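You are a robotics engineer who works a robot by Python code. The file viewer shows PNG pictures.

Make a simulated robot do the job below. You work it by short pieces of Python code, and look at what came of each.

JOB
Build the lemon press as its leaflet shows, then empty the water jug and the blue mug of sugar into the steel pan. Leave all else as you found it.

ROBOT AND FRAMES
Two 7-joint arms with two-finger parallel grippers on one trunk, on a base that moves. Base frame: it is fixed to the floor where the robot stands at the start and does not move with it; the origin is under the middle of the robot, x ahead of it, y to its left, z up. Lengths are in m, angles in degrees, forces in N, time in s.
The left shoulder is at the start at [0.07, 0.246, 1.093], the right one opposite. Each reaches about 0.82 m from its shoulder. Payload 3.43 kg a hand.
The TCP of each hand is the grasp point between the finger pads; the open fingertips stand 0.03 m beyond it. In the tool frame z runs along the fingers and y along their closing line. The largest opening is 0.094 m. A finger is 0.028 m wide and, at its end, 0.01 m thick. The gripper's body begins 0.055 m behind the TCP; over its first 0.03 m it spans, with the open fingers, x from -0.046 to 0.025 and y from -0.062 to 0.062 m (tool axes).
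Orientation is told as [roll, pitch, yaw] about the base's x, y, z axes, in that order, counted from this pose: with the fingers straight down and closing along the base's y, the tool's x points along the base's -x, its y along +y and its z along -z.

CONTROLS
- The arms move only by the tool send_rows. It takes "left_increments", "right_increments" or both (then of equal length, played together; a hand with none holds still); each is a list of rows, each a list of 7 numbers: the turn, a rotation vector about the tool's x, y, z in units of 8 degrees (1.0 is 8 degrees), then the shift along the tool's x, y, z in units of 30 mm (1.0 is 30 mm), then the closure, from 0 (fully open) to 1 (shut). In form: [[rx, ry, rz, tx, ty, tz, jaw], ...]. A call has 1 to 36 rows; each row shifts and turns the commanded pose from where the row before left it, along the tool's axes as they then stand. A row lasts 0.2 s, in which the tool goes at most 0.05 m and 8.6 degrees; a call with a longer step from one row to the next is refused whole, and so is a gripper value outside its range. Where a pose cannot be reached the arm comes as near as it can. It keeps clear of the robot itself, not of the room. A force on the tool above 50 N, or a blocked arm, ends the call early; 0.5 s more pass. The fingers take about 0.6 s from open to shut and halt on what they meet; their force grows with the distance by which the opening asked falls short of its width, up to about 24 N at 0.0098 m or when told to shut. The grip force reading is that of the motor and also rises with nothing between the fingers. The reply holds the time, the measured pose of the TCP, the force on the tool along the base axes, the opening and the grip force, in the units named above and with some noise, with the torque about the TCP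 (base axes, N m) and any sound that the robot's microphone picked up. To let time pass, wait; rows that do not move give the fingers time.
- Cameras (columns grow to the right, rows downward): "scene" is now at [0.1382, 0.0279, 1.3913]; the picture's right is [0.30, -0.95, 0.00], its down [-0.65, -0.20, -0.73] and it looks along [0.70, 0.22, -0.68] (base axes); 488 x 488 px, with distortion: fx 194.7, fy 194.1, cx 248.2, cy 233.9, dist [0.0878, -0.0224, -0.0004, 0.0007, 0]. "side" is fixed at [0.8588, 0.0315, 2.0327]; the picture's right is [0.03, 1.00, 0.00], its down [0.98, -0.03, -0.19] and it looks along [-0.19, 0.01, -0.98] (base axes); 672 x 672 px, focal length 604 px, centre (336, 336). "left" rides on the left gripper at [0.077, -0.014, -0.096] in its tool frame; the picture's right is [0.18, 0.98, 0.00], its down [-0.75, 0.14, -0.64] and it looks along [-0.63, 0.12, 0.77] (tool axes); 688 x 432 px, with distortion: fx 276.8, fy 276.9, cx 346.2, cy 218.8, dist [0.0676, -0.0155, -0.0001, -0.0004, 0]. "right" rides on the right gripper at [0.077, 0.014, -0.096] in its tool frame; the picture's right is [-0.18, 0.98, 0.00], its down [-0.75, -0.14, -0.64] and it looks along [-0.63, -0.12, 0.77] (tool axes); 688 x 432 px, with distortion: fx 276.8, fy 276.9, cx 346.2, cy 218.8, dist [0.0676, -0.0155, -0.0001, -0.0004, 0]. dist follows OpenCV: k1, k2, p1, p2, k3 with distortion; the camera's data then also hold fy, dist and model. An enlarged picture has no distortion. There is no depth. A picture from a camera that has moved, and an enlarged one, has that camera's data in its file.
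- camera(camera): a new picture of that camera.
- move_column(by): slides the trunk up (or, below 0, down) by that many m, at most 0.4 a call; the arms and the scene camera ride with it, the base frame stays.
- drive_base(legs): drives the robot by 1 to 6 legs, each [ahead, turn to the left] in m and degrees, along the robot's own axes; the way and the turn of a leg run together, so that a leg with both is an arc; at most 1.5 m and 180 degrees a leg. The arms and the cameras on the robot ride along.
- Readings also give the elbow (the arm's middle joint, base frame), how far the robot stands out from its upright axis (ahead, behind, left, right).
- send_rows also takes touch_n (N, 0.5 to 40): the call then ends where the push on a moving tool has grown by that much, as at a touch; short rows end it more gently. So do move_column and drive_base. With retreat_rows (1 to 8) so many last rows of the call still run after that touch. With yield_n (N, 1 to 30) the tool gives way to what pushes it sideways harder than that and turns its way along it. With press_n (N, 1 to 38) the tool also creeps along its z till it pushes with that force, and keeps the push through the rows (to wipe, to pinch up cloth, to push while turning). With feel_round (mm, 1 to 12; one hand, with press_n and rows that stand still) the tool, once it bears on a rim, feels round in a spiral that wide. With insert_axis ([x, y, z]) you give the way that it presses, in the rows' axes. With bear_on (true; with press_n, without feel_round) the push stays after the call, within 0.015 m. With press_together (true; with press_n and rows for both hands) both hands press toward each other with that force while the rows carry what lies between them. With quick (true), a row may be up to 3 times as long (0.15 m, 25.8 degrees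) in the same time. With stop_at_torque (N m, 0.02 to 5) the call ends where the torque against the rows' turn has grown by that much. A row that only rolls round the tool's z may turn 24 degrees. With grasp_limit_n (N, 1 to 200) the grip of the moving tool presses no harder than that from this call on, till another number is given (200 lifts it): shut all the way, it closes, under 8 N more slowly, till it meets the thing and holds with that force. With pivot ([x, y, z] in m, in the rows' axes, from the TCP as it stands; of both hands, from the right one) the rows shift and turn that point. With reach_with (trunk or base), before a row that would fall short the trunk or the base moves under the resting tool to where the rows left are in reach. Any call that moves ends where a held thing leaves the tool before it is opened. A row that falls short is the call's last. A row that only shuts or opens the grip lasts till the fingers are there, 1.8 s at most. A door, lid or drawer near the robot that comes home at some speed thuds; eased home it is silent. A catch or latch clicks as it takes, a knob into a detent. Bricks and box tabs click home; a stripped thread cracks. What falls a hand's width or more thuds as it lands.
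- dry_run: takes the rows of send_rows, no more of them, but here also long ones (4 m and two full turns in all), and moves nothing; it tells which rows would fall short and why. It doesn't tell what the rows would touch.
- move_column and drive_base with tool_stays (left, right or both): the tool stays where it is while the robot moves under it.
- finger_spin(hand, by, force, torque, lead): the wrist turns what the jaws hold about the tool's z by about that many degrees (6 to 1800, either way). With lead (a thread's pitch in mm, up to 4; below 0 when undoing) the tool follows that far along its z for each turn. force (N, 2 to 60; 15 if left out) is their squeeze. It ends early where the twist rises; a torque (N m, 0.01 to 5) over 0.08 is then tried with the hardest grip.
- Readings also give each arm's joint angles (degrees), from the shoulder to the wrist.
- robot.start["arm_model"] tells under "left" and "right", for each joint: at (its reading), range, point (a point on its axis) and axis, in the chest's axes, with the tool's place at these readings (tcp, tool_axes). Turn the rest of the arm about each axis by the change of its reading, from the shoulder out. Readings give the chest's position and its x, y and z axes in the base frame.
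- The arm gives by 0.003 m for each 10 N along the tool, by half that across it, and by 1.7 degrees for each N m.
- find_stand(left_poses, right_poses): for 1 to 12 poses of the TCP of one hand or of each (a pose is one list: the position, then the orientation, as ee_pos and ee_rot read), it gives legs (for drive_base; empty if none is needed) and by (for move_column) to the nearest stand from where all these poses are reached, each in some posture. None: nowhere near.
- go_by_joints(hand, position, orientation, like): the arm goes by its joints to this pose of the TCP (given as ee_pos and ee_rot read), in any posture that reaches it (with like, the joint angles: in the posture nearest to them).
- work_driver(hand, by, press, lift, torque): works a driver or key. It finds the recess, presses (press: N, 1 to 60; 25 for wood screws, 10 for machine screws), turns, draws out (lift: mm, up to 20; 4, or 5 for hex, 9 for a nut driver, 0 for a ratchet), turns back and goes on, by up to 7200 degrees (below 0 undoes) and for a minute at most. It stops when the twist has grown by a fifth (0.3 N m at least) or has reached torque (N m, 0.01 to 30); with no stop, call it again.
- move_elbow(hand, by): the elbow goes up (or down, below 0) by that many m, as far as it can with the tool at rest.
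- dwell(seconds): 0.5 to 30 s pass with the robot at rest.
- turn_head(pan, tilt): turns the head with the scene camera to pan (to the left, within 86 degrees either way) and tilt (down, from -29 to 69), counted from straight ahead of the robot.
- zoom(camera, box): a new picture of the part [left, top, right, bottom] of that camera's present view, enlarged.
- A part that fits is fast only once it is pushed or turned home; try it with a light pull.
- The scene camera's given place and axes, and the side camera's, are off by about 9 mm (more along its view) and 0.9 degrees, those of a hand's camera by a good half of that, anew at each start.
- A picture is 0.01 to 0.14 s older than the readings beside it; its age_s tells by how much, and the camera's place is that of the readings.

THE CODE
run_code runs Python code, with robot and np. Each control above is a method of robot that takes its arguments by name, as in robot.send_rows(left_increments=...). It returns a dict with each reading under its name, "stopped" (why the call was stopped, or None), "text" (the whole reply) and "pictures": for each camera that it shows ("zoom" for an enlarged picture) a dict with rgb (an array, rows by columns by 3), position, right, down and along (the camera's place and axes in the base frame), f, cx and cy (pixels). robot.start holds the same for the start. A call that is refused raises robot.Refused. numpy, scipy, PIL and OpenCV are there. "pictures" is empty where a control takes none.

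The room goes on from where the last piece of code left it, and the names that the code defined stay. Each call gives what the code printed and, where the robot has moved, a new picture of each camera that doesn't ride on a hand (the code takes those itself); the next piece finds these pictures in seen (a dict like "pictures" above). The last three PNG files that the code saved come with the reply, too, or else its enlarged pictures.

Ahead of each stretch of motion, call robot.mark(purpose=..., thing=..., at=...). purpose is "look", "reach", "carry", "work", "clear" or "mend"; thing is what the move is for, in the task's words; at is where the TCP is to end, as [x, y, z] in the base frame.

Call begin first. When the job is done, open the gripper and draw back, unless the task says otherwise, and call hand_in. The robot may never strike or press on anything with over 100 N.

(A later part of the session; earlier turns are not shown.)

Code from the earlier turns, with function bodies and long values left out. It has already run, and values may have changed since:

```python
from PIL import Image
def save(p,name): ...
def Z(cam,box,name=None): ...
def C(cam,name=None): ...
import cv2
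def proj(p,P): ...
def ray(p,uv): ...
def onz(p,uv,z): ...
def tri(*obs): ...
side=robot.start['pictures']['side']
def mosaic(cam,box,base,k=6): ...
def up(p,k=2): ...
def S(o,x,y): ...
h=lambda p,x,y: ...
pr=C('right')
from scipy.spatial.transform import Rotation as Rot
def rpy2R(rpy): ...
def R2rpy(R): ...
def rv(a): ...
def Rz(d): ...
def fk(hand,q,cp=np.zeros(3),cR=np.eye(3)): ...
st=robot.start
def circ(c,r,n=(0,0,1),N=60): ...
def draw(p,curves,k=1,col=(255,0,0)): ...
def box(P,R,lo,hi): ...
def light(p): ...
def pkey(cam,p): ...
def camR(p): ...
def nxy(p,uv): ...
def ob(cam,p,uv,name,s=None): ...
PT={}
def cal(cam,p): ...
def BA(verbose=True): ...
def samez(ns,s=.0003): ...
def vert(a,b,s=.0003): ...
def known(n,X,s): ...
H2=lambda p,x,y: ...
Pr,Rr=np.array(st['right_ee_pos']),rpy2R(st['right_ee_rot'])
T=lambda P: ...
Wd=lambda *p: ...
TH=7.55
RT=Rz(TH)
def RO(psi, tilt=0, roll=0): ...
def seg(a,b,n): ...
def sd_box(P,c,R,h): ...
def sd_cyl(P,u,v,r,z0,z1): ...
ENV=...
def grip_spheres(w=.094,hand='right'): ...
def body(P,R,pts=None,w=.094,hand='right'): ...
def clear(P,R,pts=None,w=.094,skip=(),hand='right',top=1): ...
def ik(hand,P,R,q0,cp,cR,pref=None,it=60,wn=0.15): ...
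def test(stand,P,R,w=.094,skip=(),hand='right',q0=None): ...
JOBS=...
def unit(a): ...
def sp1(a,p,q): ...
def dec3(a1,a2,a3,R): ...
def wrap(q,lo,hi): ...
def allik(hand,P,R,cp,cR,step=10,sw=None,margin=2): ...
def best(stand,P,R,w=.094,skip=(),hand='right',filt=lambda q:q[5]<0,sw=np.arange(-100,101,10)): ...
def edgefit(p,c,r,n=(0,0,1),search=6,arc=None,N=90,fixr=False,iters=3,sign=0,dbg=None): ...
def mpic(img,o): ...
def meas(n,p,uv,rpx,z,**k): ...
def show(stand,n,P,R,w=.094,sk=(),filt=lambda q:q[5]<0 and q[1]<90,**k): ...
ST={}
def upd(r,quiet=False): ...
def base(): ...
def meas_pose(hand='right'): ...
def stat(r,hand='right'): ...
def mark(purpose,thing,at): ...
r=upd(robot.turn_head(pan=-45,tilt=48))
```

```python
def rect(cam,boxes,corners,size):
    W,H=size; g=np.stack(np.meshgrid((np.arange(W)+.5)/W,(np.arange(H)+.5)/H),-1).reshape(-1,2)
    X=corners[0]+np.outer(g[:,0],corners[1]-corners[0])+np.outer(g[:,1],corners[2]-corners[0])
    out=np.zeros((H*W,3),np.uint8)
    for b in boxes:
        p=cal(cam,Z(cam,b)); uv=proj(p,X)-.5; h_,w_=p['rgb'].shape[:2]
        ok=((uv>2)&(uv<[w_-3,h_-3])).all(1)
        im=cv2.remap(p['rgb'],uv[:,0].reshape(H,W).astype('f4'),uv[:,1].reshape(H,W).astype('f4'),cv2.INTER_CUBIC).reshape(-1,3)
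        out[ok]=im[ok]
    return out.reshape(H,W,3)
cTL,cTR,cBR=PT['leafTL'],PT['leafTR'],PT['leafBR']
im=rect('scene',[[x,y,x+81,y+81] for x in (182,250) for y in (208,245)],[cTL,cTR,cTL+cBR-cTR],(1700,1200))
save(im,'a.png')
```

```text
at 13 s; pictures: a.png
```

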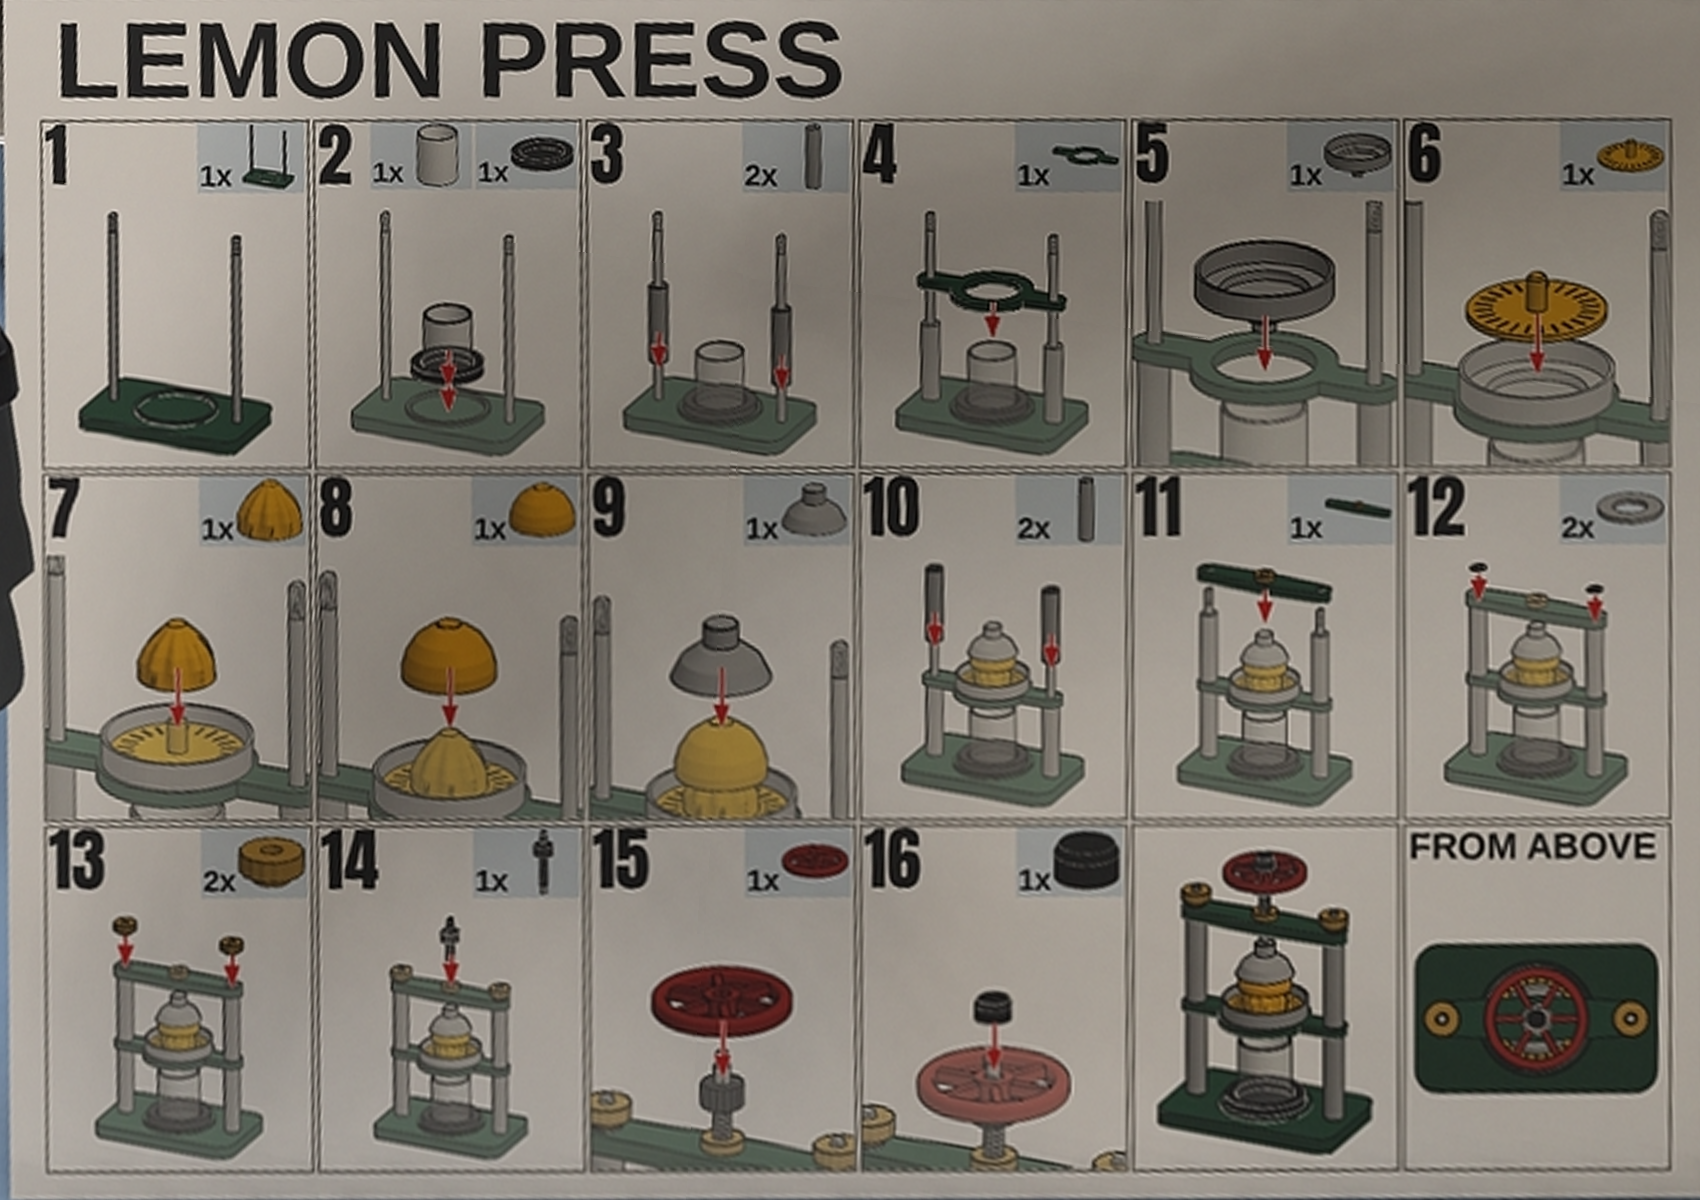

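```python
WH={'side':(672,672),'scene':(488,488),'right':(688,432),'left':(688,432)}
def grab(cam,X,k=6,full=None):
    full=full if full is not None else C(cam)
    uv=proj(cal(cam,full),X)[0]; W,H=WH[cam]; w,h_=W/k,H/k
    l=float(np.clip(uv[0]-w/2,0,W-w)); t=float(np.clip(uv[1]-h_/2,0,H-h_))
    return Z(cam,[l,t,l+w,t+h_])
def crop(p,curves,c,half,out=220,col=(255,0,0)):
    uv=proj(p,c)[0]; k=out/(2*half); A=np.array([[k,0,out/2-k*uv[0]+(k-1)/2],[0,k,out/2-k*uv[1]+(k-1)/2]])
    im=cv2.warpAffine(p['rgb'],A,(out,out),flags=cv2.INTER_CUBIC if k>1 else cv2.INTER_AREA)
    for cu in curves:
        q=(proj(p,cu)-uv)*k+out/2-.5
        for x in q: cv2.circle(im,tuple(np.round(x*16).astype(int)),12,col,-1,cv2.LINE_AA,4)
    return im
SHEET=[]
def sheet(name='a.png',n=6):
    global SHEET
    if not SHEET: Image.new('RGB',(4,4)).save(name); return
    S_=SHEET; n=min(n,len(S_)); S_=S_+[np.zeros_like(S_[0])]*(-len(S_)%n)
    save(np.vstack([np.hstack(S_[i:i+n]) for i in range(0,len(S_),n)]),name); SHEET=[]
def feat(cam,name,r,X=None,full=None,add=True,k=None,s=None,out=220,**kw):
    X=PT[name] if X is None else np.array(X); full=full if full is not None else C(cam)
    if k is None:
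        fp=cal(cam,full); e=np.ptp(proj(fp,circ(X,r)),axis=0).max(); k=float(np.clip(WH[cam][1]/(e*1.25+6),1.0,6))
    raw=grab(cam,X,k,full); p=cal(cam,raw)
    c,rr,e=edgefit(p,X,r,**kw); uv=proj(p,c)[0]
    half=np.ptp(proj(p,circ(c,rr)),axis=0).max()*.65+8
    im=crop(p,[circ(c,rr,kw.get('n',(0,0,1)),N=24)],c,half,out); cv2.putText(im,cam[:2]+' '+name,(2,12),0,.45,(255,255,0),1); SHEET.append(im)
    print(cam,name,T(c),'d',((T(c)-T(X))*1000).round(1)[:2],'D %.1f'%(rr*2000),'e %.2f'%e)
    if add:
        ob(cam,raw,uv,name,s)
        if name not in PT: PT[name]=c
    return c,rr
def lg(R): return Rot.from_matrix(R).as_rotvec()
CMD={}
def sync(hand='right'): 
    P,R=meas_pose(hand); CMD[hand]=[P,R,CMD.get(hand,[0,0,0.])[2]]
def path(wps,start=None,hand='right',v=.2,w=38,blend=.6):
    "wps: list of (P,R,jaw[,speed]) in table frame; None keeps the last value"
    P,R,j=start if start is not None else CMD[hand]; K=[(np.array(P,float),R,j)];ts=[0]
    for x in wps:
        P2=K[-1][0] if x[0] is None else np.array(x[0],float); R2=K[-1][1] if x[1] is None else x[1]; j2=K[-1][2] if x[2] is None else x[2]
        vv=x[3] if len(x)>3 else v
        ts.append(ts[-1]+max(np.linalg.norm(P2-K[-1][0])/vv,np.degrees(np.linalg.norm(lg(K[-1][1].T@R2)))/w,.05)); K.append((P2,R2,j2))
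    n=max(1,int(np.ceil((ts[-1]+blend)/.2-1e-6))); ts=np.array(ts)*(n*.2-blend)/ts[-1]
    def at(t):
        t=np.clip(t,0,ts[-1]); i=min(np.searchsorted(ts,t,side='right')-1,len(ts)-2); a=(t-ts[i])/(ts[i+1]-ts[i])
        return K[i][0]*(1-a)+K[i+1][0]*a,K[i][1]@rv(a*lg(K[i][1].T@K[i+1][1])),K[i][2]*(1-a)+K[i+1][2]*a
    out=[]
    for i in range(1,n+1):
        s=[at(i*.2-d) for d in (np.linspace(0,blend,13) if blend>0 else [0])]
        out.append((np.mean([x[0] for x in s],0),Rot.from_matrix([x[1] for x in s]).mean().as_matrix(),float(np.mean([x[2] for x in s]))))
    return out
def torows(ps,hand='right'):
    P,R,_=CMD[hand]; rows=[]
    for P2,R2,j in ps:
        rows.append([float(x) for x in np.r_[np.degrees(lg(R.T@R2))/8,R.T@(P2-P)/.03,np.clip(j,0,1)]]); P,R=P2,R2
    return rows
def swivel(hand='right'):
    cp,cR,_=base(); pts=fk(hand,ST[hand+'_joint angles'],cp,cR)[2]; return np.degrees(sp1(unit(pts[5]-pts[1]),np.array([0,0,1.]),pts[3]-pts[1]))
def check(ps,skip=(),hand='right',every=2,show=True):
    cp,cR,_=base(); q=np.array(ST[hand+'_joint angles']); worst=(9,)
    for i,(P,R,j) in enumerate(ps):
        q,e,pts=ik(hand,P,R,q,cp,cR,it=15); c=clear(P,R,pts,.094*(1-j),skip,hand); worst=min(worst,c+(i,))
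        if show and (i%every==every-1 or i==len(ps)-1): print('  ',i,P.round(3),q.round().astype(int),'e%.3f'%e,c)
    print('worst',worst,'rows',len(ps))
    if len(ps)<=36: print(robot.dry_run(**{hand+'_increments':torows(ps,hand)})['text'])
def run(ps,hand='right',quiet=False,**kw):
    for i in range(0,len(ps),36):
        ch=ps[i:i+36]; r=upd(robot.send_rows(**{hand+'_increments':torows(ch,hand)},**kw),True); r=dict(r)
        P,R=meas_pose(hand); err=P-ch[-1][0]; ea=np.degrees(np.linalg.norm(lg(R.T@ch[-1][1])))
        if not quiet or r['stopped']: stat(r,hand); print('    err mm',(err*1000).round(1),'deg %.2f'%ea,'swivel %.0f'%swivel(hand))
        if r['stopped'] or np.linalg.norm(err)>.004 or ea>2 or any(k in kw for k in('press_n','yield_n')):
            CMD[hand]=[P,R,ch[-1][2]]; print('    resynced'); return r
        CMD[hand]=list(ch[-1])
    return r
def jaw(w): return 1-w/.094
sync()
fr=C('right','b.png'); fs=C('scene')
def camTCP(p,hand='right'):
    s0=CAM0[hand]; R=camR(p)@s0[0].T; return T(np.array(p['position'])-R@s0[1]),RT.T@R
CAM0={'right':(np.array([unit([-.1829,.9831,-.0017]),unit([-.7534,-.1413,-.6422]),unit([-.6316,-.1162,.7665])]).T,np.array([.077,.014,-.096]))}
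CAM0['right']=(Rr.T@camR(pr),Rr.T@(pr['position']-Pr));print(CAM0, camTCP(fr),meas_pose())
```

```text
{'right': (array([[-0.1829, -0.7534, -0.6316],
       [ 0.9831, -0.1402, -0.1175],
       [ 0.    , -0.6425,  0.7663]]), array([ 0.0778,  0.0125, -0.0952]))} (array([ 0.4584, -0.1592,  1.1335]), array([[-0.7913, -0.6114, -0.001 ],
       [-0.6114,  0.7913,  0.0006],
       [ 0.0004,  0.001 , -1.    ]])) (array([ 0.4599, -0.161 ,  1.1321]), array([[-0.7907, -0.6122,  0.    ],
       [-0.6122,  0.7907,  0.    ],
       [ 0.    ,  0.    , -1.    ]]))
at 13 s; pictures: b.png
```

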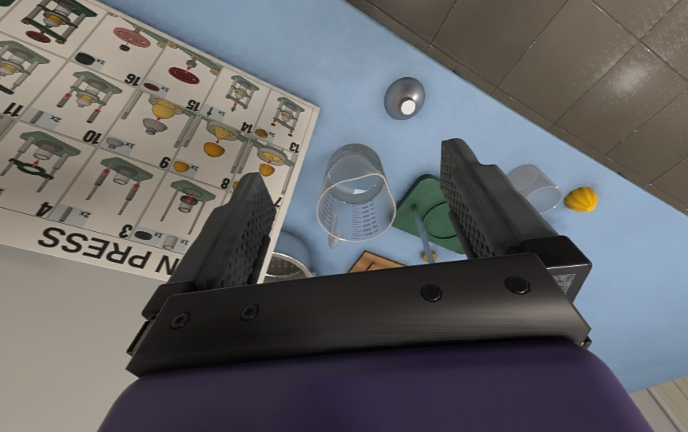

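```python
CAM0['right']=(CAM0['right'][0],np.array([.077,.014,-.096]))
LOG=[]
def CR(name=None):
    p=C('right',name); P,R=camTCP(p); Pm,Rm=meas_pose(); Pc,Rc,_=CMD['right']
    LOG.append((P,R,Pm,Rm,Pc,Rc)); print('camTCP',P,'-meas(tool)',(R.T@(P-Pm)*1000).round(1),np.degrees(lg(Rm.T@R)).round(2),'-cmd',((P-Pc)*1000).round(1),np.degrees(lg(R@Rc.T)).round(2)); return p
fr=CR()
feat('right','cap',.0098,full=fr,search=8);feat('scene','cap',.0098,full=fs,search=8,k=6);feat('right','reamer',.005,full=fr,search=8);feat('scene','reamer',.005,full=fs,search=8)
feat('right','rodRt',.004,full=fr,search=8,add=False);feat('scene','rodLt',.004,full=fs,search=8,add=False)
sheet('a.png')
a=grab('scene',PT['leafTR'],6,fs);b=grab('scene',PT['leafTL'],6,fs);c=grab('side',Wd(.46,-.16,1.1),6,side)
save(np.hstack([draw(cal('scene',a),[PT['leafTR']]),draw(cal('scene',b),[PT['leafTL']])]),'b.png')
ps=path([((.56,-.36,1.135),RO(205),0),((.701,-.672,1.11),RO(195),0),((.701,-.672,.97),None,0)])
check(ps)
```

```text
camTCP [ 0.4587 -0.1609  1.1327] -meas(tool) [ 0.9  0.9 -0.5] [-0.06  0.03  0.06] -cmd [-1.2  0.1  0.6] [ 0.03  0.06 -0.06]
right cap [ 0.4676 -0.0582  0.8189] d [-1.5  2.2] D 20.2 e 0.62
scene cap [ 0.4706 -0.0614  0.8189] d [ 1.5 -0.9] D 20.0 e 0.13
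right reamer [0.4696 0.3426 0.8193] d [-1.2  5.2] D 11.9 e 0.18
scene reamer [0.4724 0.3357 0.8193] d [ 1.7 -1.7] D 11.9 e 0.17
right rodRt [0.6174 0.0629 1.0472] d [-1.   0.1] D 9.9 e 0.86
scene rodLt [0.6202 0.2259 1.0472] d [ 1.7 -0.3] D 7.8 e 0.14
   1 [ 0.472 -0.185  1.132] [169  22  38 128  -9 -70  73] e0.000 (0.179, 'leaf', 'hand')
   3 [ 0.504 -0.249  1.133] [169  44  36 136 -21 -84  87] e0.000 (0.133, 'wallR', 'upper')
   5 [ 0.539 -0.319  1.134] [ 169   74   36  140  -24 -114  105] e0.000 (0.052, 'wallR', 'upper')
   7 [ 0.573 -0.389  1.132] [ 164  101   45  140   -5 -158  131] e0.000 (0.022, 'wallR', 'upper')
   9 [ 0.605 -0.461  1.127] [ 126  111   83  137   -5 -162  118] e0.000 (-0.015, 'wallR', 'upper')
   11 [ 0.638 -0.532  1.121] [ 117  119   92  129  -10 -163  103] e0.000 (-0.031, 'wallR', 'upper')
   13 [ 0.67  -0.603  1.116] [ 115  122   93  118  -17 -163   89] e0.000 (-0.035, 'wallR', 'upper')
   15 [ 0.695 -0.659  1.094] [ 121  124   88  109  -26 -163   79] e0.000 (-0.031, 'wallR', 'upper')
   17 [ 0.701 -0.672  1.029] [ 138  131   73  108  -41 -163   72] e0.000 (-0.01, 'wallR', 'upper')
   19 [ 0.701 -0.672  0.978] [ 149  139   65  107  -53 -163   66] e0.000 (0.019, 'wallR', 'upper')
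   20 [ 0.701 -0.672  0.97 ] [ 150  140   64  107  -55 -163   64] e0.000 (0.022, 'leaf', 'hand')
worst (-0.035, 'wallR', 'upper', 13) rows 21
every row is in reach
at 13 s; pictures: scene, side, a.png, b.png
```

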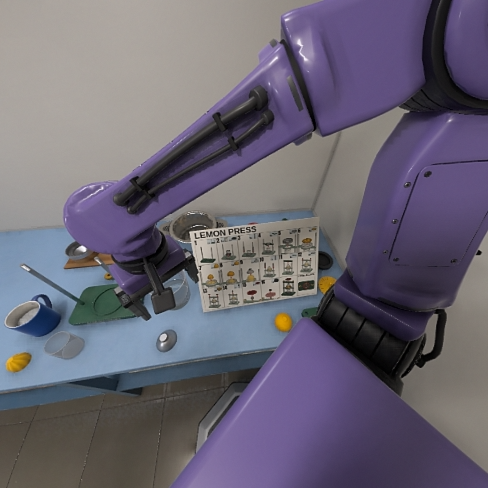

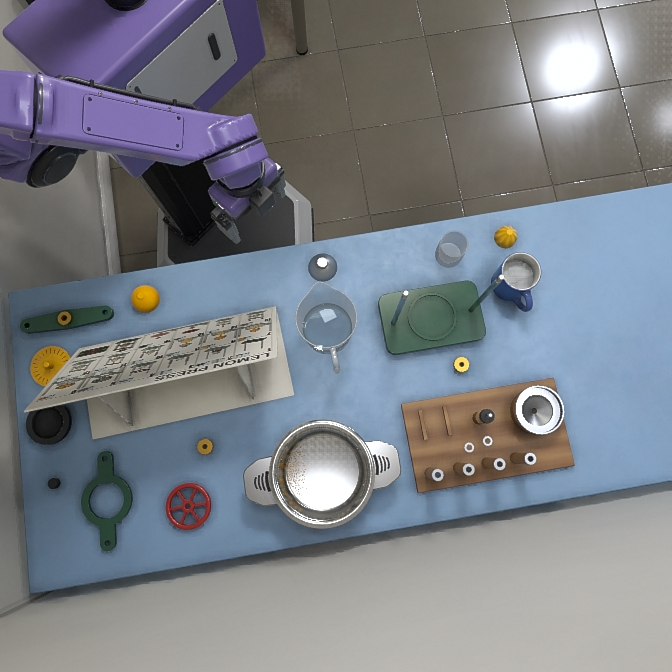

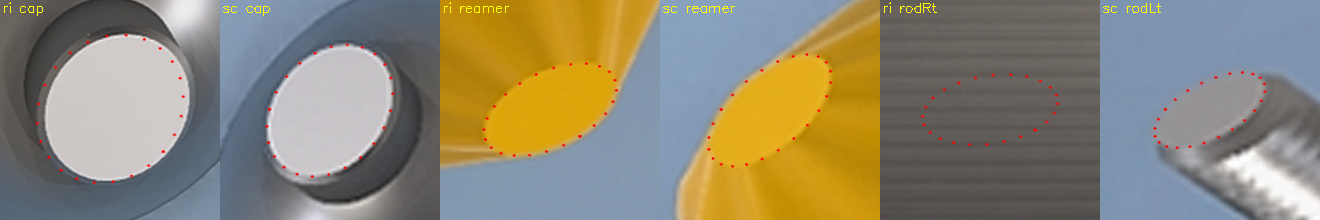

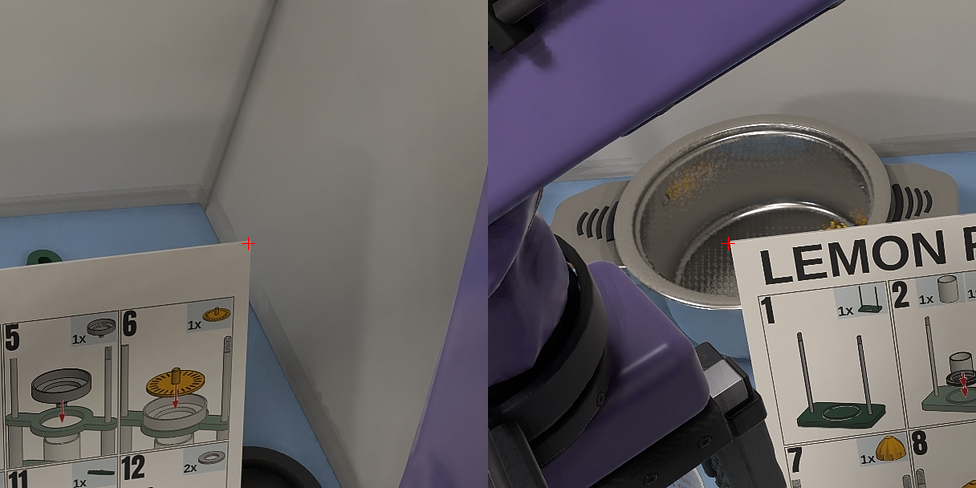

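```python
ob('scene',a,(249,241),'leafTR');ob('scene',b,(730-488,241),'leafTL')
ps=path([((.66,-.26,1.12),RO(205),0),((.77,-.47,1.11),RO(198),0)])
cp,cR,_=base(); q=np.array(ST['right_joint angles'])
for P,R,j in ps: q,e,pts=ik('right',P,R,q,cp,cR,it=15)
print(q,clear(P,R,pts),swivel())
r=run(ps)
fr=CR('b.png')
```

```text
[ 168.9382   96.7182   31.3994  102.0134  -35.1092 -144.5037   86.1961] (0.027, 'wallR', 'upper') 18.612047839026964
t 16.9 stop: None | P [ 0.7711 -0.4697  1.1095] zax [-0.001  0.003 -1.   ] psi 198.0 F [-0.3 -0.2 -0.5] w 0.0941 g 0.1 q [ 152   94   47  102  -37 -139   82] base [ 0.136 -0.308  1.204] 37.6
    {"right joints allow a turn about the tool's z of": [90.0, -250.0]}
    err mm [ 1.1  0.3 -0.5] deg 0.21 swivel 104
camTCP [ 0.7709 -0.4703  1.1094] -meas(tool) [ 0.4 -0.5  0.1] [-0.07  0.02  0.02] -cmd [ 0.9 -0.3 -0.6] [0.25 0.1  0.03]
at 17 s; pictures: scene, side, b.png
```

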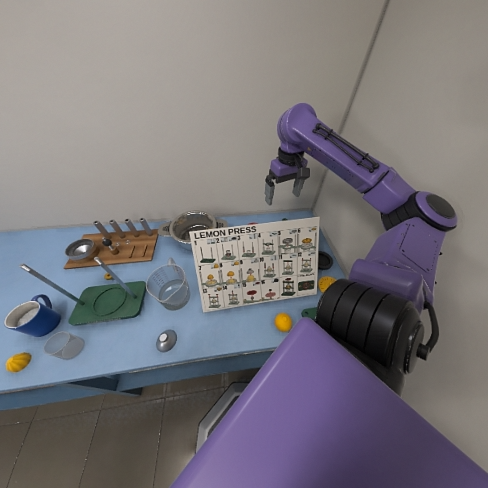

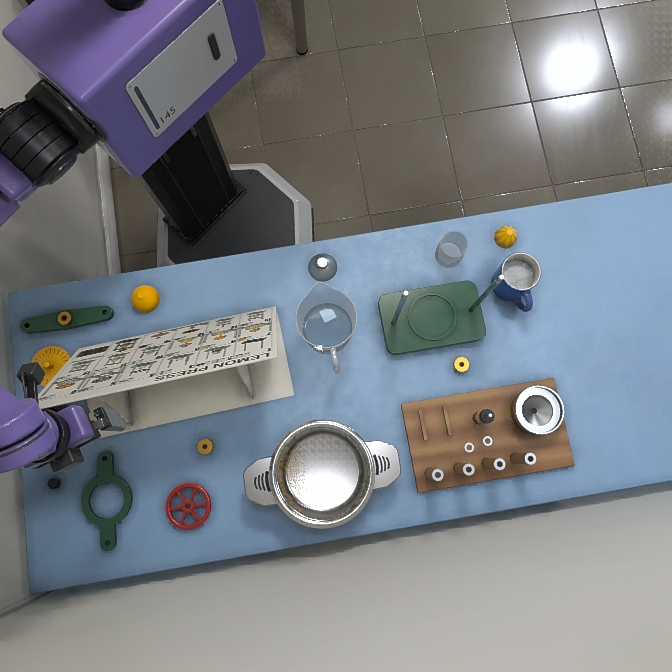

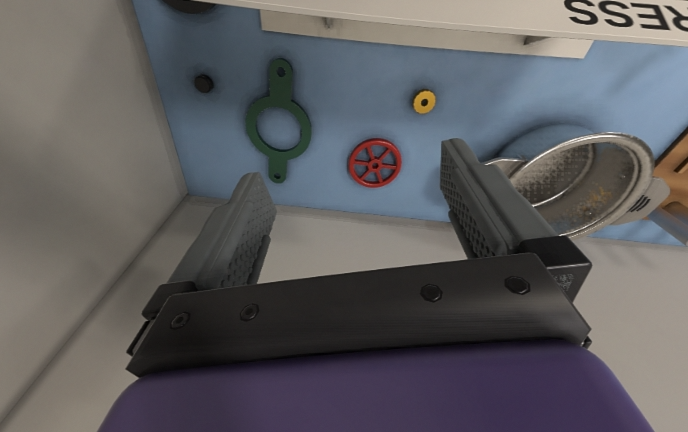

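```python
print(r['text'][-300:])
fs=C('scene')
def both(name,X,rad,cams=('side','right'),**k):
    PT[name]=Wd(X)
    for c in cams: feat(c,name,rad,full={'side':side,'right':fr,'scene':fs}[c],**k)
both('nut2',(.8019,-.3547,.797),.00525,search=12);both('hub',(.911,-.4027,.797),.0117,search=12);both('ringI',(.8728,-.5615,.795),.035,search=8)
both('hA',(.7914,-.5564,.795),.0059,search=8);both('hB',(.954,-.5666,.795),.0059,search=8)
sheet('a.png',5)
cp,cR,_=base(); P,R,_=CMD['right']
for s,q in allik('right',P,R,cp,cR,step=15,margin=-30):
    if q[5]<0 and q[0]>60: print(s,q.round(),clear(P,R,fk('right',q,cp,cR)[2]))
print()
for s,q in allik('right',np.array([.701,-.672,1.0]),RO(195),cp,cR,step=10):
    if q[5]<0 and q[0]>60 and abs(s)<70: print(s,q.round(),clear(np.array([.701,-.672,1.0]),RO(195),fk('right',q,cp,cR)[2]))
```

```text
0, -250.0]
trunk travel left (down, up): [-0.784, 0.056]
robot x, y, heading: [0.1699, -0.2908, 45.1]
stands out: [0.464, 0.272, 0.62, 0.605]
chest position: [0.1749, -0.2875, 1.2036]
chest axes: [[0.7037, 0.7105, -0.0001], [-0.7105, 0.7037, 0.0001], [0.0002, 0.0, 1.0]]
head pan, tilt: [-45.0, 48.0]
side nut2 [ 0.8019 -0.3548  0.797 ] d [ 0.  -0.1] D 10.5 e 0.21
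right nut2 [ 0.8036 -0.3537  0.797 ] d [1.7 1. ] D 10.6 e 0.24
side hub [ 0.911  -0.4027  0.797 ] d [ 0. -0.] D 23.5 e 0.25
right hub [ 0.9109 -0.4037  0.797 ] d [-0.1 -1. ] D 23.5 e 0.25
side ringI [ 0.8729 -0.5615  0.795 ] d [0.1 0. ] D 69.9 e 0.27
right ringI [ 0.8723 -0.5617  0.795 ] d [-0.5 -0.2] D 69.6 e 0.40
side hA [ 0.7914 -0.5564  0.795 ] d [-0. -0.] D 11.8 e 0.37
right hA [ 0.7916 -0.5563  0.795 ] d [0.2 0.1] D 11.8 e 0.26
side hB [ 0.954  -0.5667  0.795 ] d [ 0.  -0.1] D 11.8 e 0.31
right hB [ 0.9535 -0.5669  0.795 ] d [-0.5 -0.3] D 11.8 e 0.27
-105 [  85.  -14. -110.  102.  146. -141.  -13.] (0.053, 'leaf', 'hand')
-90 [  97.  -17.  -98.  102.  123. -122.  -24.] (0.053, 'leaf', 'hand')
-75 [ 110.  -18.  -86.  102.  105. -107.  -30.] (0.053, 'leaf', 'hand')
-60 [123. -15. -74. 102.  88. -94. -31.] (0.053, 'leaf', 'hand')
-45 [135. -11. -63. 102.  71. -82. -29.] (0.053, 'leaf', 'hand')
-30 [145.  -4. -53. 102.  54. -74. -23.] (0.053, 'leaf', 'hand')
-15 [155.   4. -44. 102.  36. -68. -14.] (0.053, 'leaf', 'hand')
0 [163.  13. -37. 102.  18. -66.  -1.] (0.053, 'leaf', 'hand')
15 [170.  24. -31. 102.   1. -68.  12.] (0.053, 'leaf', 'hand')
30 [177.  35. -26. 102. -13. -74.  25.] (0.053, 'leaf', 'hand')
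45 [183.  46. -21. 102. -24. -82.  38.] (0.053, 'leaf', 'hand')
60 [190.  58. -18. 102. -32. -94.  49.] (0.049, 'wallR', 'upper')
75 [ 199.   69.  -17.  102.  -37. -107.   59.] (0.026, 'wallR', 'upper')
105 [ 155.   95.   44.  102.  -36. -141.   84.] (0.025, 'wallR', 'upper')

-60 [115.  13. -77. 108.  93. -79. -69.] (0.022, 'leaf', 'hand')
-50 [123.  15. -74. 108.  82. -70. -68.] (0.022, 'leaf', 'hand')
-40 [132.  17. -71. 108.  70. -62. -66.] (0.022, 'leaf', 'hand')
-30 [140.  20. -69. 108.  57. -56. -61.] (0.022, 'leaf', 'hand')
-20 [149.  23. -67. 108.  43. -50. -54.] (0.022, 'leaf', 'hand')
-10 [158.  27. -66. 108.  28. -47. -45.] (0.022, 'leaf', 'hand')
0 [166.  30. -65. 108.  12. -46. -34.] (0.022, 'leaf', 'hand')
at 17 s; pictures: a.png
```

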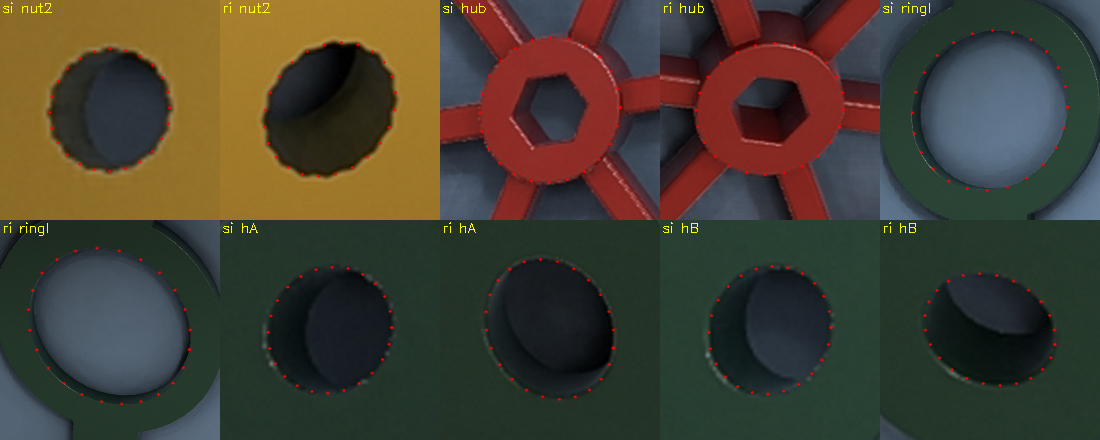

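```python
BA()
def jsim(q0,q1,w=.094,skip=(),n=12,show=True,hand='right'):
    cp,cR,_=base(); worst=(9,)
    for a in np.linspace(0,1,n+1):
        q=np.array(q0)*(1-a)+np.array(q1)*a; P,R,pts,_=fk(hand,q,cp,cR); c=clear(P,R,pts,w,skip,hand); worst=min(worst,c)
        if show: print('  %.2f'%a,P.round(3),R[:,2].round(2),c)
    return worst
def sol(P,R,s,filt=lambda q:q[5]<0 and q[1]<90,hand='right',stand=None):
    cp,cR,_=base()
    if stand is not None: cp,cR=np.array([stand[0],stand[1],stand[3]]),Rz(stand[2])
    L=[q for _,q in allik(hand,np.array(P),R,cp,cR,sw=[s]) if filt(q)]; return L[0] if L else None
q0=ST['right_joint angles']
for P,s in [((.72,-.665,1.11),-15),((.72,-.665,1.11),-30)]:
    q1=sol(P,RO(195),s); print(P,s,q1)
    if q1 is not None: jsim(q0,q1,n=8)
for n in ['nut2','hub','ringI','hA','hB','cap','rodRt','rodLt','rodRb','leafTR','w1','s1','strainer','barA','boss']: print(n,T(PT[n]))
Image.new('RGB',(4,4)).save('n.png')
```

```text
cost 20.6 n 81 bad []
side [-0.38 -0.31  0.59] [-6.6  1.6  6.3]
scene [-0.41  0.23 -0.63] [-0.1 -2.6  9.5]
left [-0.  0.  0.] [-0.  0. -0.]
right [ 0.46 -0.29 -0.2 ] [-0.5  2.3 -6. ]
(0.72, -0.665, 1.11) -15 [158.854   15.1215 -69.4679 101.8084  35.9779 -67.9753 -37.5716]
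  0.00 [ 0.773 -0.469  1.11 ] [-0.  0. -1.] (0.026, 'wallR', 'upper')
  0.12 [ 0.734 -0.423  1.069] [-0.23 -0.04 -0.97] (-0.001, 'leaf', 'hand')
  0.25 [ 0.694 -0.409  1.034] [-0.44 -0.09 -0.89] (0.014, 'leaf', 'hand')
  0.38 [ 0.663 -0.418  1.009] [-0.6  -0.09 -0.79] (-0.008, 'strut', 'hand')
  0.50 [ 0.647 -0.442  0.994] [-0.68 -0.04 -0.73] (-0.023, 'strut', 'hand')
  0.62 [ 0.65  -0.479  0.99 ] [-0.67  0.06 -0.74] (-0.013, 'leaf', 'hand')
  0.75 [ 0.668 -0.529  1.003] [-0.54  0.13 -0.83] (-0.01, 'leaf', 'hand')
  0.88 [ 0.696 -0.592  1.04 ] [-0.31  0.12 -0.94] (0.002, 'leaf', 'hand')
  1.00 [ 0.72  -0.665  1.11 ] [-0.  0. -1.] (0.036, 'wallR', 'hand')
(0.72, -0.665, 1.11) -30 [146.7727  11.3667 -75.231  101.8084  53.8907 -73.684  -46.9532]
  0.00 [ 0.773 -0.469  1.11 ] [-0.  0. -1.] (0.026, 'wallR', 'upper')
  0.12 [ 0.725 -0.424  1.06 ] [-0.29 -0.06 -0.96] (-0.009, 'leaf', 'hand')
  0.25 [ 0.675 -0.414  1.019] [-0.54 -0.12 -0.83] (0.005, 'strut', 'hand')
  0.38 [ 0.636 -0.427  0.993] [-0.72 -0.11 -0.69] (-0.018, 'strut', 'hand')
  0.50 [ 0.616 -0.453  0.979] [-0.8  -0.01 -0.59] (-0.021, 'strut', 'hand')
  0.62 [ 0.618 -0.489  0.976] [-0.78  0.13 -0.62] (-0.019, 'leaf', 'hand')
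  0.75 [ 0.642 -0.538  0.988] [-0.62  0.21 -0.75] (-0.015, 'leaf', 'hand')
  0.88 [ 0.68  -0.6    1.029] [-0.35  0.17 -0.92] (0.009, 'leaf', 'hand')
  1.00 [ 0.72  -0.665  1.11 ] [-0.  0. -1.] (0.036, 'wallR', 'hand')
nut2 [ 0.8025 -0.3553  0.7965]
hub [ 0.9119 -0.4043  0.7922]
ringI [ 0.8737 -0.564   0.7897]
hA [ 0.7918 -0.5585  0.7909]
hB [ 0.9553 -0.569   0.7902]
cap [ 0.4685 -0.0606  0.8175]
rodRt [0.6182 0.0631 1.0461]
rodLt [0.6182 0.2267 1.0461]
rodRb [0.6182 0.0629 0.8012]
leafTR [ 0.7076 -0.5843  1.0444]
w1 [0.8926 0.1671 0.7929]
s1 [0.9285 0.08   0.8912]
strainer [ 0.5849 -0.6539  0.8037]
barA [ 0.4921 -0.6918  0.7933]
boss [ 0.492  -0.6097  0.8015]
at 17 s; pictures: none, as the robot has not moved
```

```python
def simq(ps,q,skip=(),hand='right',every=3,stand=None,show=True):
    cp,cR,_=base(); worst=(9,); q=np.array(q,float); me=0; mq=0
    if stand is not None: cp,cR=np.array([stand[0],stand[1],stand[3]]),Rz(stand[2])
    for i,(P,R,j) in enumerate(ps):
        q0=q; q,e,pts=ik(hand,P,R,q,cp,cR,it=15); c=clear(P,R,pts,.094*(1-j),skip,hand); worst=min(worst,c+(i,)); me=max(me,e); mq=max(mq,np.abs(q-q0).max())
        sw=np.degrees(sp1(unit(pts[5]-pts[1]),np.array([0,0,1.]),pts[3]-pts[1]))
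        if show and (i%every==every-1 or i==len(ps)-1): print('  ',i,P.round(3),q.round().astype(int),'e%.3f sw%.0f'%(e,sw),c)
    print('worst',worst,'rows',len(ps),'maxerr %.3f maxdq %.0f'%(me,mq)); return q
P=np.array([.86,-.53,1.10]); 
for s,q in allik('right',P,RO(195),cp,cR,step=15,margin=-30):
    if q[5]<0 and q[0]>60 and -40<s<125: print(s,q.round(),clear(P,RO(195),fk('right',q,cp,cR)[2]))
ps=path([(P,RO(195),0)]); q=simq(ps,ST['right_joint angles'])
ps2=path([((.76,-.665,1.08),RO(195),0),((.701,-.668,.98),None,0),((.701,-.662,.82),None,0)],start=ps[-1]); q=simq(ps2,sol(P,RO(195),0))
```

```text
-30 [135.  14. -56.  76.  55. -82. -17.] (0.129, 'leaf', 'hand')
-15 [143.  20. -46.  76.  38. -78. -10.] (0.129, 'leaf', 'hand')
0 [150.  27. -38.  76.  21. -76.  -1.] (0.129, 'leaf', 'hand')
15 [156.  35. -30.  76.   6. -78.   9.] (0.129, 'leaf', 'hand')
30 [162.  44. -22.  76.  -8. -82.  19.] (0.129, 'leaf', 'hand')
45 [166.  53. -14.  76. -20. -89.  28.] (0.099, 'wallR', 'upper')
60 [169.  63.  -5.  76. -30. -98.  37.] (0.072, 'wallR', 'upper')
75 [ 169.   73.    6.   76.  -38. -109.   46.] (0.055, 'wallR', 'upper')
90 [ 154.   82.   32.   76.  -43. -121.   54.] (0.048, 'wallR', 'upper')
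105 [  66.   84.  132.   76.  -47. -135.   63.] (0.053, 'wallR', 'upper')
   2 [ 0.815 -0.5    1.105] [ 151   91   44   90  -42 -133   70] e0.000 sw100 (0.032, 'wallR', 'upper')
   5 [ 0.86 -0.53  1.1 ] [ 147   83   41   76  -44 -123   55] e0.000 sw92 (0.048, 'wallR', 'upper')
worst (0.026, 'wallR', 'upper', 0) rows 6 maxerr 0.000 maxdq 8
   2 [ 0.827 -0.574  1.093] [157  28 -44  84  18 -71  -7] e0.000 sw2 (0.094, 'leaf', 'hand')
   5 [ 0.762 -0.652  1.07 ] [167  29 -57  95  12 -63 -19] e0.000 sw4 (0.029, 'leaf', 'hand')
   8 [ 0.711 -0.667  0.984] [168  34 -62 106   5 -44 -28] e0.000 sw4 (0.017, 'leaf', 'hand')
   11 [ 0.701 -0.664  0.876] [157  48 -56 103  -1 -29 -31] e0.000 sw4 (0.028, 'leaf', 'wrist')
   14 [ 0.701 -0.662  0.82 ] [148  56 -49  98  -4 -24 -31] e0.000 sw4 (0.024, 'leaf', 'wrist')
worst (0.017, 'leaf', 'hand', 8) rows 15 maxerr 0.000 maxdq 7
at 17 s; pictures: none, as the robot has not moved
```

```python
r=run(path([((.885,-.535,1.09),RO(195),0)]))
r=upd(robot.move_elbow(by=0.25)); print(swivel())
fr=CR('b.png')
```

```text
t 18.9 stop: None | P [ 0.8854 -0.5342  1.0902] zax [-0.002  0.001 -1.   ] psi 194.9 F [ 0.2 -0.4 -0.5] w 0.0941 g 0.1 q [ 140   77   40   66  -42 -115   46] base [ 0.136 -0.308  1.204] 37.6
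    {"right joints allow a turn about the tool's z of": [130.0, -220.0]}
    err mm [0.4 0.8 0.2] deg 0.15 swivel 83
Traceback (most recent call last):
  File "code29", line 3, in <module>
    r=upd(robot.move_elbow(by=0.25)); print(swivel())
          ~~~~~~~~~~~~~~~~^^^^^^^^^
Refused: no such hand
at 19 s; pictures: scene, side
```

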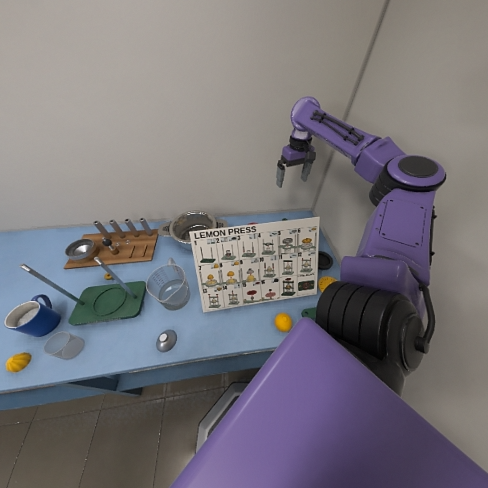

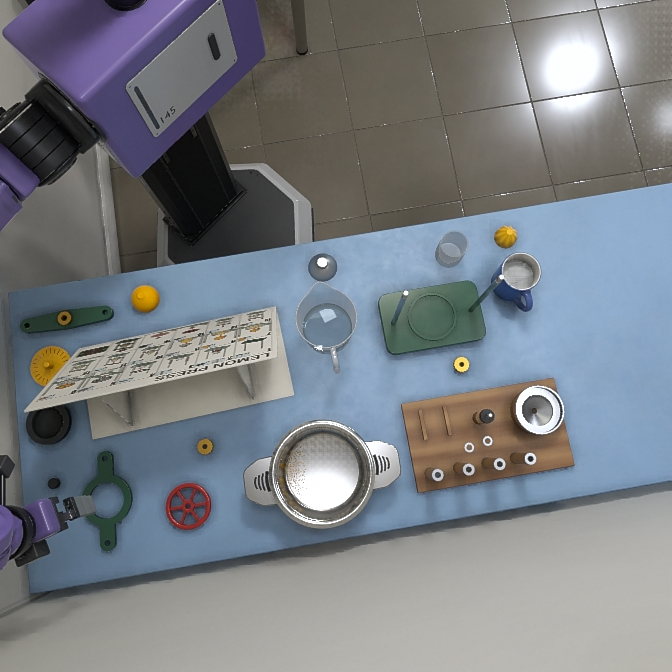

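```python
r=upd(robot.move_elbow(hand='right',by=0.2)); print(swivel())
fr=CR('b.png')
```

```text
t 21.1 stop: None | P [ 0.8853 -0.5344  1.0903] zax [-0.     0.002 -1.   ] psi 194.9 F [-0.3 -0.9 -0.3] w 0.0941 g 0.1 q [148  37 -27  66  10 -81   7] base [ 0.136 -0.308  1.203] 37.6
    {'right hand out of reach, approached as far as the arm can': 'row 1'}
12.470371836528102
camTCP [ 0.8836 -0.536   1.0907] -meas(tool) [ 2.  -1.1 -0.4] [-0.04 -0.01  0.09] -cmd [-1.4 -1.   0.7] [ 0.14  0.03 -0.14]
at 21 s; pictures: scene, side, b.png
```

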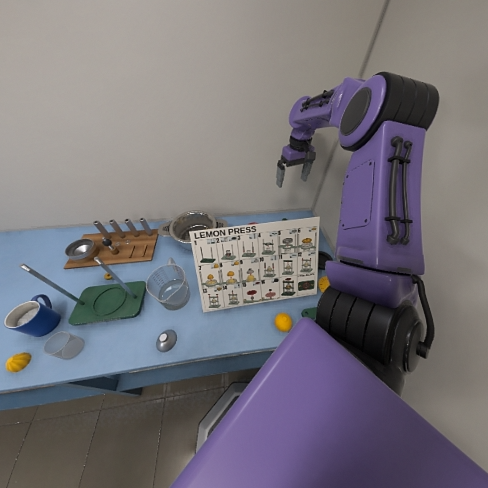

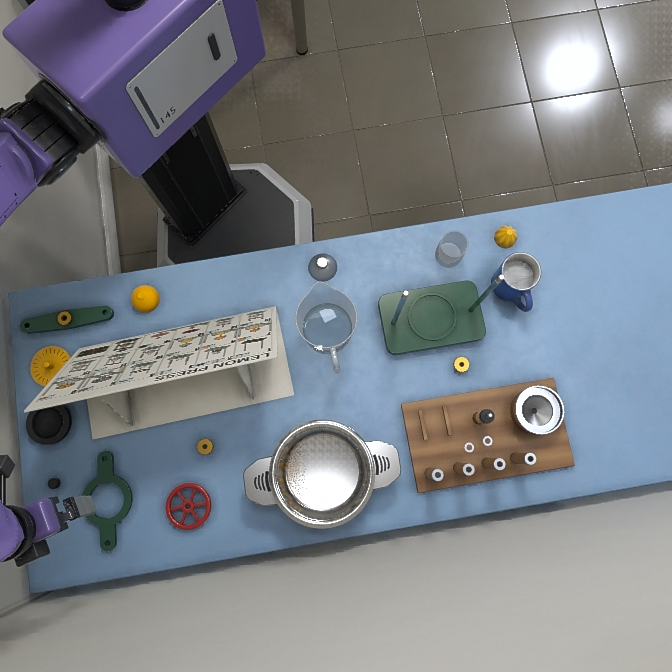

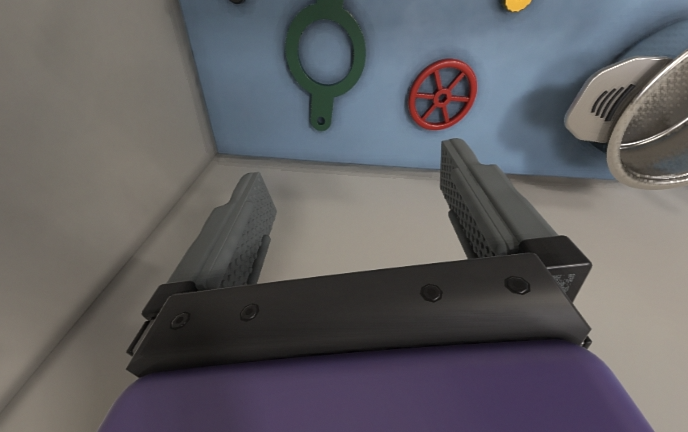

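```python
for n,rad in [('hub',.0117),('hB',.0059),('ringI',.035)]: feat('right',n,rad,full=fr,search=10)
sheet('a.png')
# wall from the corner line
print('corner',T(tri((cal('right',fr),(216,154)),(cal('side',side),(30,594)))[0]))
ps=path([((.80,-.665,1.03),RO(192),0),((.715,-.666,.93),RO(190),0)])
q=simq(ps,ST['right_joint angles'],every=2)
q=simq(path([((.701,-.662,.815),None,0)],start=ps[-1]),q)
```

```text
right hub [ 0.911  -0.4051  0.7922] d [-1.  -0.8] D 23.6 e 0.20
right hB [ 0.9542 -0.57    0.7902] d [-1.1 -1. ] D 12.0 e 0.33
right ringI [ 0.8724 -0.565   0.7897] d [-1.3 -1. ] D 70.3 e 0.44
corner [ 1.0259 -0.7356  0.7773]
   1 [ 0.872 -0.555  1.081] [152  38 -31  71   7 -77   5] e0.000 sw13 (0.126, 'wallB', 'wrist')
   3 [ 0.837 -0.608  1.056] [160  40 -40  79   3 -70  -1] e0.000 sw14 (0.093, 'wallR', 'hand')
   5 [ 0.797 -0.654  1.023] [167  42 -50  87  -1 -62  -7] e0.000 sw14 (0.047, 'wallR', 'hand')
   7 [ 0.751 -0.666  0.973] [169  43 -56  97  -6 -49 -12] e0.000 sw12 (0.031, 'leaf', 'hand')
   9 [ 0.72  -0.666  0.935] [169  44 -59 103  -9 -40 -15] e0.000 sw11 (0.025, 'leaf', 'hand')
   10 [ 0.715 -0.666  0.93 ] [169  45 -60 104  -9 -38 -15] e0.000 sw10 (0.024, 'leaf', 'hand')
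worst (0.024, 'leaf', 'hand', 10) rows 11 maxerr 0.000 maxdq 7
   2 [ 0.708 -0.664  0.872] [162  52 -57 102 -13 -31 -16] e0.000 sw10 (0.027, 'leaf', 'wrist')
   5 [ 0.701 -0.662  0.815] [153  60 -50  98 -18 -24 -15] e0.000 sw9 (0.024, 'leaf', 'wrist')
worst (0.024, 'leaf', 'wrist', 4) rows 6 maxerr 0.000 maxdq 4
at 21 s; pictures: a.png
```

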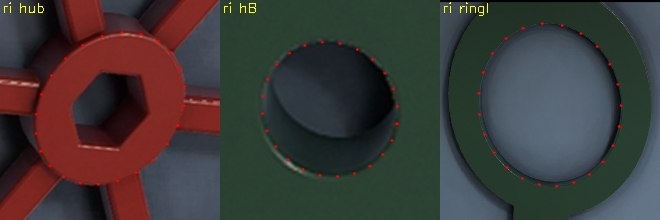

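```python
ENV['wallR']=lambda P:P[:,1]+.75
ps=path([((.81,-.66,1.0),RO(192),0),((.708,-.663,.885),RO(190),0)],v=.17)
q=simq(ps,ST['right_joint angles'],show=False)
r=run(ps)
fr=CR('b.png')
```

```text
worst (0.023, 'wallR', 'hand', 10) rows 13 maxerr 0.000 maxdq 6
t 24.2 stop: None | P [ 0.7092 -0.6634  0.8848] zax [-0.001  0.003 -1.   ] psi 190.3 F [0.6 0.6 0.2] w 0.0941 g 0.0 q [156  47 -56 102   4 -31 -28] base [ 0.136 -0.308  1.203] 37.6
    {"right joints allow a turn about the tool's z of": [240.0, -160.0]}
    err mm [ 1.2 -0.4 -0.2] deg 0.40 swivel 2
camTCP [ 0.7087 -0.664   0.8853] -meas(tool) [ 0.5 -0.5 -0.5] [ 0.13 -0.03  0.21] -cmd [ 0.7 -1.   0.3] [ 0.08 -0.02  0.14]
at 24 s; pictures: scene, side, b.png
```

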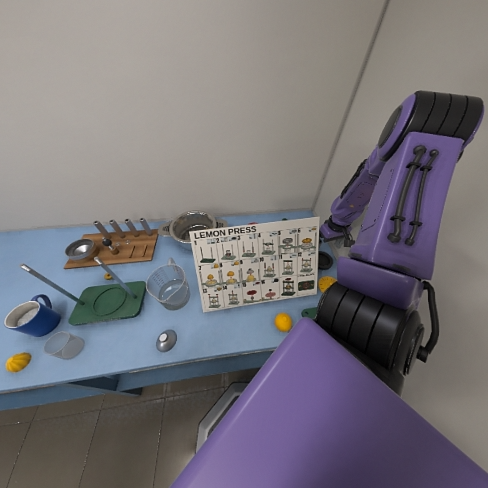

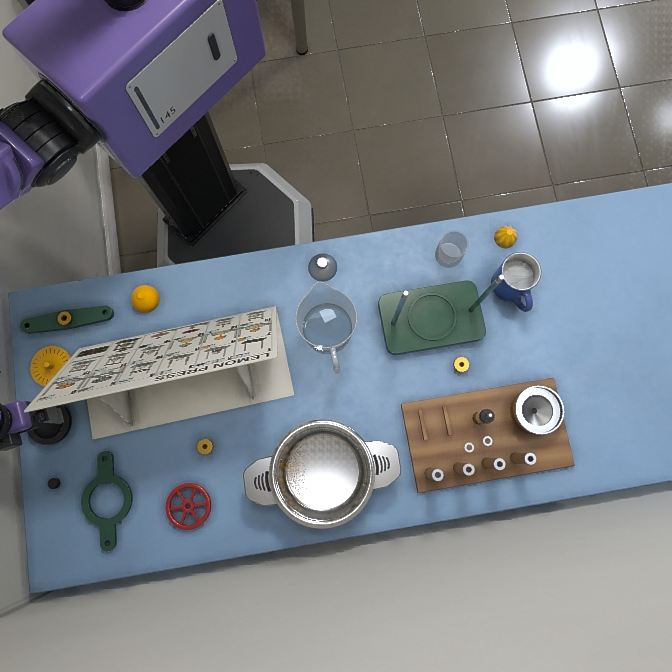

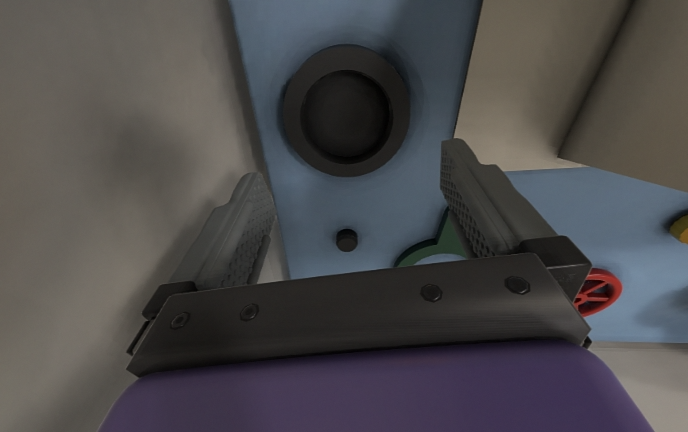

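```python
def gam(im,g=.55): return (255*(im/255.)**g).astype(np.uint8)
zc=Z('right',[230,35,460,180]); save(gam(zc['rgb']),'a.png')
zl=Z('right',[160,160,300,340]); zr=Z('right',[400,125,560,305])
save(gam(np.vstack([zl['rgb'],zr['rgb']]),.7),'b.png'); print(zl['rgb'].shape,zr['rgb'].shape)
```

```text
(433, 688, 3) (433, 688, 3)
at 24 s; pictures: a.png, b.png
```

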